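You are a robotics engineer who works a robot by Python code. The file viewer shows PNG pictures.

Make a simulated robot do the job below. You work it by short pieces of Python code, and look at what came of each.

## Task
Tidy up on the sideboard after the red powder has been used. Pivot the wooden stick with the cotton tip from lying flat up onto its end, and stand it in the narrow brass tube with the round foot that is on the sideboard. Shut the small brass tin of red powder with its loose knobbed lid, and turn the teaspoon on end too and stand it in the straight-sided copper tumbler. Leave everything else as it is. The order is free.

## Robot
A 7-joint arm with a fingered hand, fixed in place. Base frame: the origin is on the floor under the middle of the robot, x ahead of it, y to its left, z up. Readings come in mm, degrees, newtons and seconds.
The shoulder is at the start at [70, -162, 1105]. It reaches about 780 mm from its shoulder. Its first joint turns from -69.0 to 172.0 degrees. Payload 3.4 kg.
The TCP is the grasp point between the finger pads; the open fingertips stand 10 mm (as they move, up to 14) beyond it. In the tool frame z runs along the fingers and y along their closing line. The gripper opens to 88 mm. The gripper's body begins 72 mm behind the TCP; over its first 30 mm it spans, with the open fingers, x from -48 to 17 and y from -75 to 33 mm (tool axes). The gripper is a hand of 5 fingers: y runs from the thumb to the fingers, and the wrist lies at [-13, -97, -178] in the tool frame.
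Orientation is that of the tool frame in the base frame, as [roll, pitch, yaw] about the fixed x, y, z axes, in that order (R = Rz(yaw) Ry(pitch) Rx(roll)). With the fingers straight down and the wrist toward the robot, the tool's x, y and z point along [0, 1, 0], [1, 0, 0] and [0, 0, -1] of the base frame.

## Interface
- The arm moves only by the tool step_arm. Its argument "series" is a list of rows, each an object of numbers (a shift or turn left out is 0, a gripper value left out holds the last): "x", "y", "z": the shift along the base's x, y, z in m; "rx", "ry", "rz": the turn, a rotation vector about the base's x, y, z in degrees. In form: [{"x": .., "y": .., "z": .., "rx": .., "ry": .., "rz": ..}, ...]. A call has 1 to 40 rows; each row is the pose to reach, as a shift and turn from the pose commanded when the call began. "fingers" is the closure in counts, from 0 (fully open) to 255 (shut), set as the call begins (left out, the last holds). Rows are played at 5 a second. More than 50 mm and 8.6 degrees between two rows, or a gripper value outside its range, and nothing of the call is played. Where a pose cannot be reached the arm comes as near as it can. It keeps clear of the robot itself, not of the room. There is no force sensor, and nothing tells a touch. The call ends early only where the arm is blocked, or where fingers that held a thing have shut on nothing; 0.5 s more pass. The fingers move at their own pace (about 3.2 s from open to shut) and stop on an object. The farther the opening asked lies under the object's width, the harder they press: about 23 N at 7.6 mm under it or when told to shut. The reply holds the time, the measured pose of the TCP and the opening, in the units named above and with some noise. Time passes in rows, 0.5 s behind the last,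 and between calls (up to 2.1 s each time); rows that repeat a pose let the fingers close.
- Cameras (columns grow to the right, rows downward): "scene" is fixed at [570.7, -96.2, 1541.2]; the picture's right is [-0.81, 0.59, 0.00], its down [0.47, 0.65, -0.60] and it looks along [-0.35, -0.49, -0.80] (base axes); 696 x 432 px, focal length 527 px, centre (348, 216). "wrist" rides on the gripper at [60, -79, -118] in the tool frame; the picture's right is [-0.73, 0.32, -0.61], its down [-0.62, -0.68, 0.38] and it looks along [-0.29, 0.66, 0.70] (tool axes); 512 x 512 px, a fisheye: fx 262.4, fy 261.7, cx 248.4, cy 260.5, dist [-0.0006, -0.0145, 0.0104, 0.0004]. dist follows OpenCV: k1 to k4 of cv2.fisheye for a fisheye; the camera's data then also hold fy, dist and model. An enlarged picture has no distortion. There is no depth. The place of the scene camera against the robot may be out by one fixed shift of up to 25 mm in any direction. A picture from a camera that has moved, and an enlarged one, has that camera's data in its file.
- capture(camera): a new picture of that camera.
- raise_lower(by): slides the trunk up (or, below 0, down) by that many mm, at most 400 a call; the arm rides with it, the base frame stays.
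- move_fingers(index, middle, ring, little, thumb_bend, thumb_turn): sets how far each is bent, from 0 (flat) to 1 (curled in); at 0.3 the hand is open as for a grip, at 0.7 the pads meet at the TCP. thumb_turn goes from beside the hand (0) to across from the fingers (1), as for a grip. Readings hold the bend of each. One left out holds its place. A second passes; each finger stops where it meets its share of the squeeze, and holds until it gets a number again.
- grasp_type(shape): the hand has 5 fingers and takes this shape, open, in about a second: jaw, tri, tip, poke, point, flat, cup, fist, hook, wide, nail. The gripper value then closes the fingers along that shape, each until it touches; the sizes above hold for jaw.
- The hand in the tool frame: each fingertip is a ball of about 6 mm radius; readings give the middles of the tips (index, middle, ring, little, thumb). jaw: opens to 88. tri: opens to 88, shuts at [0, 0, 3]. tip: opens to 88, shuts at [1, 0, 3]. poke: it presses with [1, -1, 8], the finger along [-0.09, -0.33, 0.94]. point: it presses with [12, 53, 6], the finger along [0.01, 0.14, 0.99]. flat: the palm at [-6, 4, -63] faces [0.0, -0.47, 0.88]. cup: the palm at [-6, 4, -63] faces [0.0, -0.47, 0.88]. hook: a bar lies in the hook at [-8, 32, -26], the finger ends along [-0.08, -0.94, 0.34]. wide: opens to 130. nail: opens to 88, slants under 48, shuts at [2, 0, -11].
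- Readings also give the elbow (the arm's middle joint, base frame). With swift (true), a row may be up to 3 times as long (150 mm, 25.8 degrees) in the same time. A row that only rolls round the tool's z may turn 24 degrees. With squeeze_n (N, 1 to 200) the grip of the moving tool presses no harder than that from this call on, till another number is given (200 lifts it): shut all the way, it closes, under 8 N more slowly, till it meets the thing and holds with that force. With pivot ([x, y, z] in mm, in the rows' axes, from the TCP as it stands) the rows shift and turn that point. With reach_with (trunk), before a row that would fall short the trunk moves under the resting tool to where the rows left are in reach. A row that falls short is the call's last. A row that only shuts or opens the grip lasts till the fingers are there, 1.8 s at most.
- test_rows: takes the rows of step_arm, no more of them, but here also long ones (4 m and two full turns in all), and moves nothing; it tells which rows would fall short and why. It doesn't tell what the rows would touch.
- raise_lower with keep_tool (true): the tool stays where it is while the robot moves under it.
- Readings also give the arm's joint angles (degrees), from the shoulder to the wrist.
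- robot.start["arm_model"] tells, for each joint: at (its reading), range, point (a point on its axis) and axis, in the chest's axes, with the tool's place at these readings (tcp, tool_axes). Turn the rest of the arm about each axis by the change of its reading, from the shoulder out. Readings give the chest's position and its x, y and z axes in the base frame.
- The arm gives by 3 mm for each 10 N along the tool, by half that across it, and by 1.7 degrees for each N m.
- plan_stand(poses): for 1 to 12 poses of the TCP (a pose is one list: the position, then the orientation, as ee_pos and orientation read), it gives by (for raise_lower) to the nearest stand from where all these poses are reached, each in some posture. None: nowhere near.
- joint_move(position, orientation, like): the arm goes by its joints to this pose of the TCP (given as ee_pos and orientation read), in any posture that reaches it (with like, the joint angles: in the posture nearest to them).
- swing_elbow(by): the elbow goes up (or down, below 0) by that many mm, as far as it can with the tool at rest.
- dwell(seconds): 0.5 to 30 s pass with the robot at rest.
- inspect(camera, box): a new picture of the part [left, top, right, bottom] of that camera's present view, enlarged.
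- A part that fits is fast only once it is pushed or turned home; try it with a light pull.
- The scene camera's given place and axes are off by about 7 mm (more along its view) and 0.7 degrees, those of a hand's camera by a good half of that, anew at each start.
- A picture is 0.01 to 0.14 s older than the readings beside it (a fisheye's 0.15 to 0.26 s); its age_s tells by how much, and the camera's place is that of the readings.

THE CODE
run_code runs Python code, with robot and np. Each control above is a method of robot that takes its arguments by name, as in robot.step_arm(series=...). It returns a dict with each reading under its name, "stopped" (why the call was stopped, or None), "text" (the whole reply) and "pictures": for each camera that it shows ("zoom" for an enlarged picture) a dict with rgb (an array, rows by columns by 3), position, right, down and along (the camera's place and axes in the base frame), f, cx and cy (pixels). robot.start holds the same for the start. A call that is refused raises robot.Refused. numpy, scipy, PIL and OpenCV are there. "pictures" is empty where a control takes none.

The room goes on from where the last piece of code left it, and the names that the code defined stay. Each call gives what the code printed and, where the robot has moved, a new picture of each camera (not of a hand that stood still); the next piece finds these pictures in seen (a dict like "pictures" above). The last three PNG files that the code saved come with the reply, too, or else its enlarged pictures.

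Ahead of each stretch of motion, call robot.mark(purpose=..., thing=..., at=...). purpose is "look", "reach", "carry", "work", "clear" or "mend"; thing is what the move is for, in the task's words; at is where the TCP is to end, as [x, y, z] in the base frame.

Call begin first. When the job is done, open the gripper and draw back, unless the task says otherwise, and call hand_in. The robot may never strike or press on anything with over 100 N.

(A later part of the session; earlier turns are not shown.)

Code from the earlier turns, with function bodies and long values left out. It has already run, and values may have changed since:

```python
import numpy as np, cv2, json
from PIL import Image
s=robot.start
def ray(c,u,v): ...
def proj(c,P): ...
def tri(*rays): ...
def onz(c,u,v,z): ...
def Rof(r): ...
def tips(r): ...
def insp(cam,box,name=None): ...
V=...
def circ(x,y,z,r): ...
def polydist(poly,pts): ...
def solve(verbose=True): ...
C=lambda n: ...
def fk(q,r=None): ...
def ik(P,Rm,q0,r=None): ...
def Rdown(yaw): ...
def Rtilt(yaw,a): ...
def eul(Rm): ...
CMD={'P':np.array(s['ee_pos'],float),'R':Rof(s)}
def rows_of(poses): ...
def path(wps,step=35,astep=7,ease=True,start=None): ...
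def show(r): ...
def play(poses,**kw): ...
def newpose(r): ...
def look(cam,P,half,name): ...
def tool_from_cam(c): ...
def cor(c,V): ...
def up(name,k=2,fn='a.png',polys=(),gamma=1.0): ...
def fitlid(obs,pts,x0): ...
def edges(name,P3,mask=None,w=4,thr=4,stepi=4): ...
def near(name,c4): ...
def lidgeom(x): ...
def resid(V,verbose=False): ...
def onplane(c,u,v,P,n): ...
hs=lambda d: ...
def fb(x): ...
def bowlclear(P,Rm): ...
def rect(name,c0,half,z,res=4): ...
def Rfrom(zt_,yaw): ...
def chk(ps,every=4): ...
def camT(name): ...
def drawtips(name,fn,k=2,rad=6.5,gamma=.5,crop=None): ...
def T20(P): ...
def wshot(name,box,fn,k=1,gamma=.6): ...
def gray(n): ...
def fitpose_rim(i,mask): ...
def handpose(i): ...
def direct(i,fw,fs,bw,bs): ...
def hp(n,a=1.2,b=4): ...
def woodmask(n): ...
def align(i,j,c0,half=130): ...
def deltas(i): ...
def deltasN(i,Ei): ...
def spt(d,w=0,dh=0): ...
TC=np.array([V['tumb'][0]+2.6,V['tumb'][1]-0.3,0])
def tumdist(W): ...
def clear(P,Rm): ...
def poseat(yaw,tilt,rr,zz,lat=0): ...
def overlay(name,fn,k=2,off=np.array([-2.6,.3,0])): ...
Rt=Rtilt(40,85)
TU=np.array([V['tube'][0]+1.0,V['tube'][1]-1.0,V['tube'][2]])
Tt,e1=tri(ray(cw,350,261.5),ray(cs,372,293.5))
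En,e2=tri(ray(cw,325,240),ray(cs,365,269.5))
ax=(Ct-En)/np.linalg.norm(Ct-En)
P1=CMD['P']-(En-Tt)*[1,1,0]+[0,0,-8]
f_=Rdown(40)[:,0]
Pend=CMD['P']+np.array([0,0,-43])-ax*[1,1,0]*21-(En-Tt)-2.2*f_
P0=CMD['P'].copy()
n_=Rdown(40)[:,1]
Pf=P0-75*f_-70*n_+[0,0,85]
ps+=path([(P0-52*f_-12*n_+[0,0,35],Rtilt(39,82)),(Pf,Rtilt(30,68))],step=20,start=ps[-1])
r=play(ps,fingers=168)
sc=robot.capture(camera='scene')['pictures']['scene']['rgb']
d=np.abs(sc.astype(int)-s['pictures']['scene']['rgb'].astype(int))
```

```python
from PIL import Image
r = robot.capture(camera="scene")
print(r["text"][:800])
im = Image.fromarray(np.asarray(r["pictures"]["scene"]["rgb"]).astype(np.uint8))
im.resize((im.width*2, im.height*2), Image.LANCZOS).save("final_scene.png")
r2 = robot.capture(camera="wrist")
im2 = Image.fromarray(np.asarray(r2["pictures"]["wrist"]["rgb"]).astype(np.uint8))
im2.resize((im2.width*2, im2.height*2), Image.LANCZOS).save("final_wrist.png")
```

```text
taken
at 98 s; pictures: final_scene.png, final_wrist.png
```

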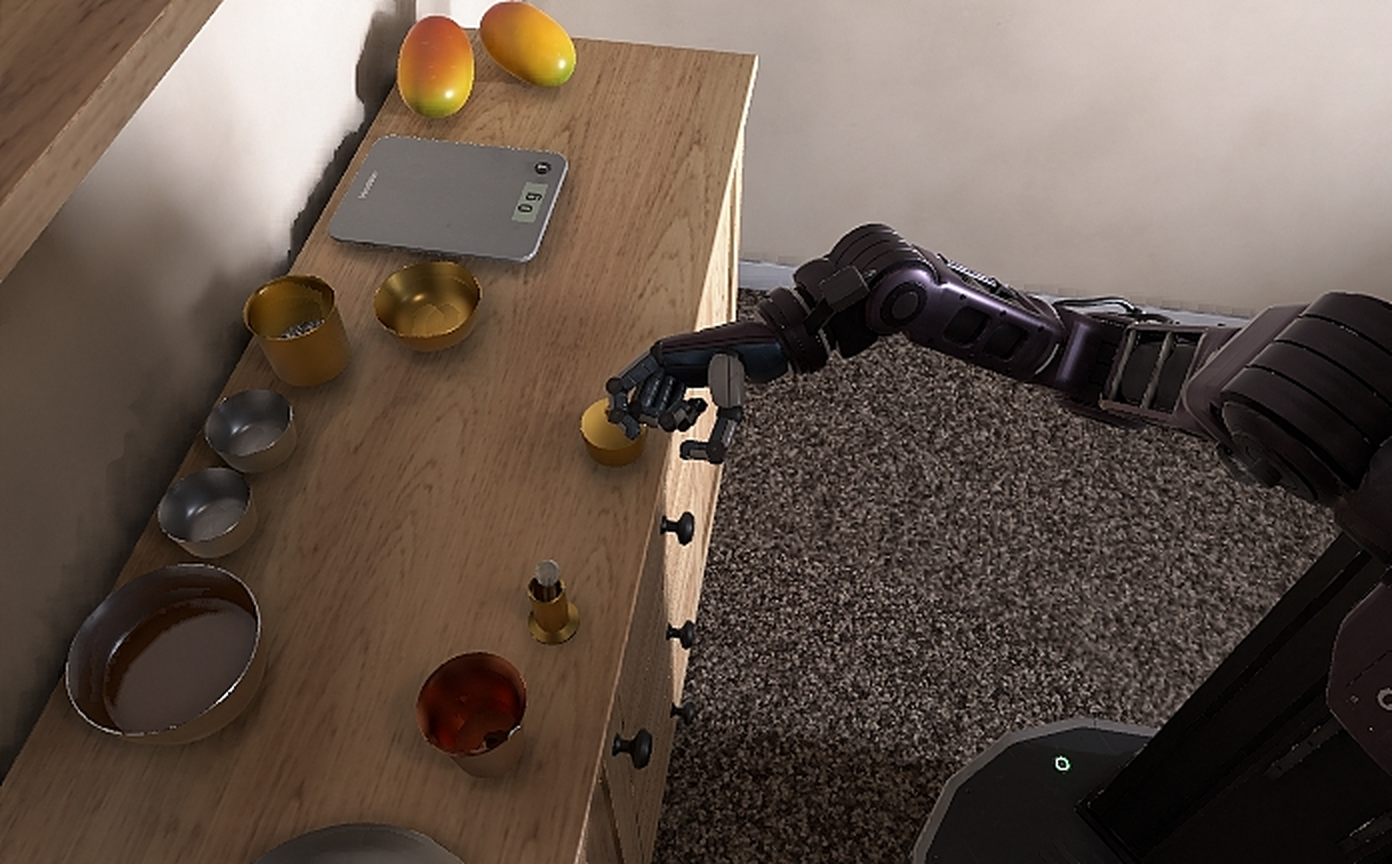

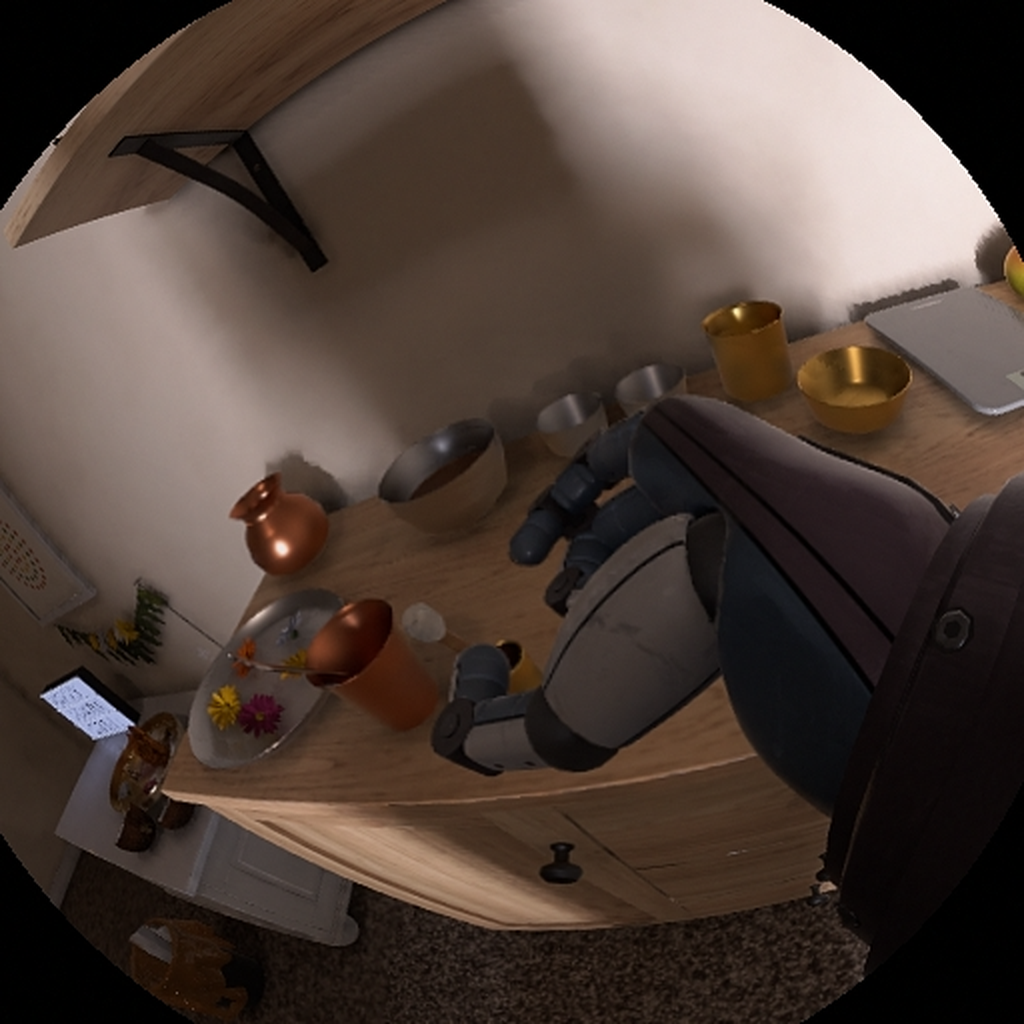

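```python
a = robot.inspect(camera="scene", box=[190,265,320,415])
Image.fromarray(np.asarray(a["pictures"]["zoom"]["rgb"]).astype(np.uint8)).save("final_z1.png")
b = robot.inspect(camera="wrist", box=[110,260,280,400])
Image.fromarray(np.asarray(b["pictures"]["zoom"]["rgb"]).astype(np.uint8)).save("final_z2.png")
```

```text
at 98 s; pictures: final_z1.png, final_z2.png
```

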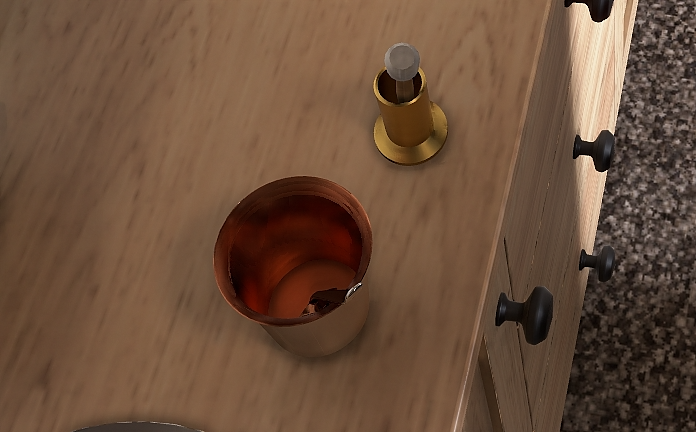

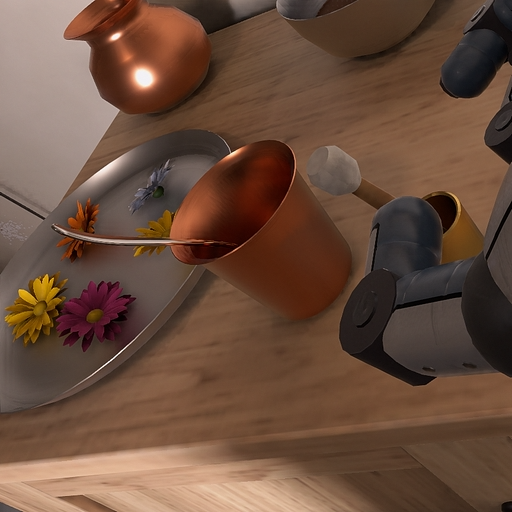

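Request:
hand_in()

```text
Handed in.
```

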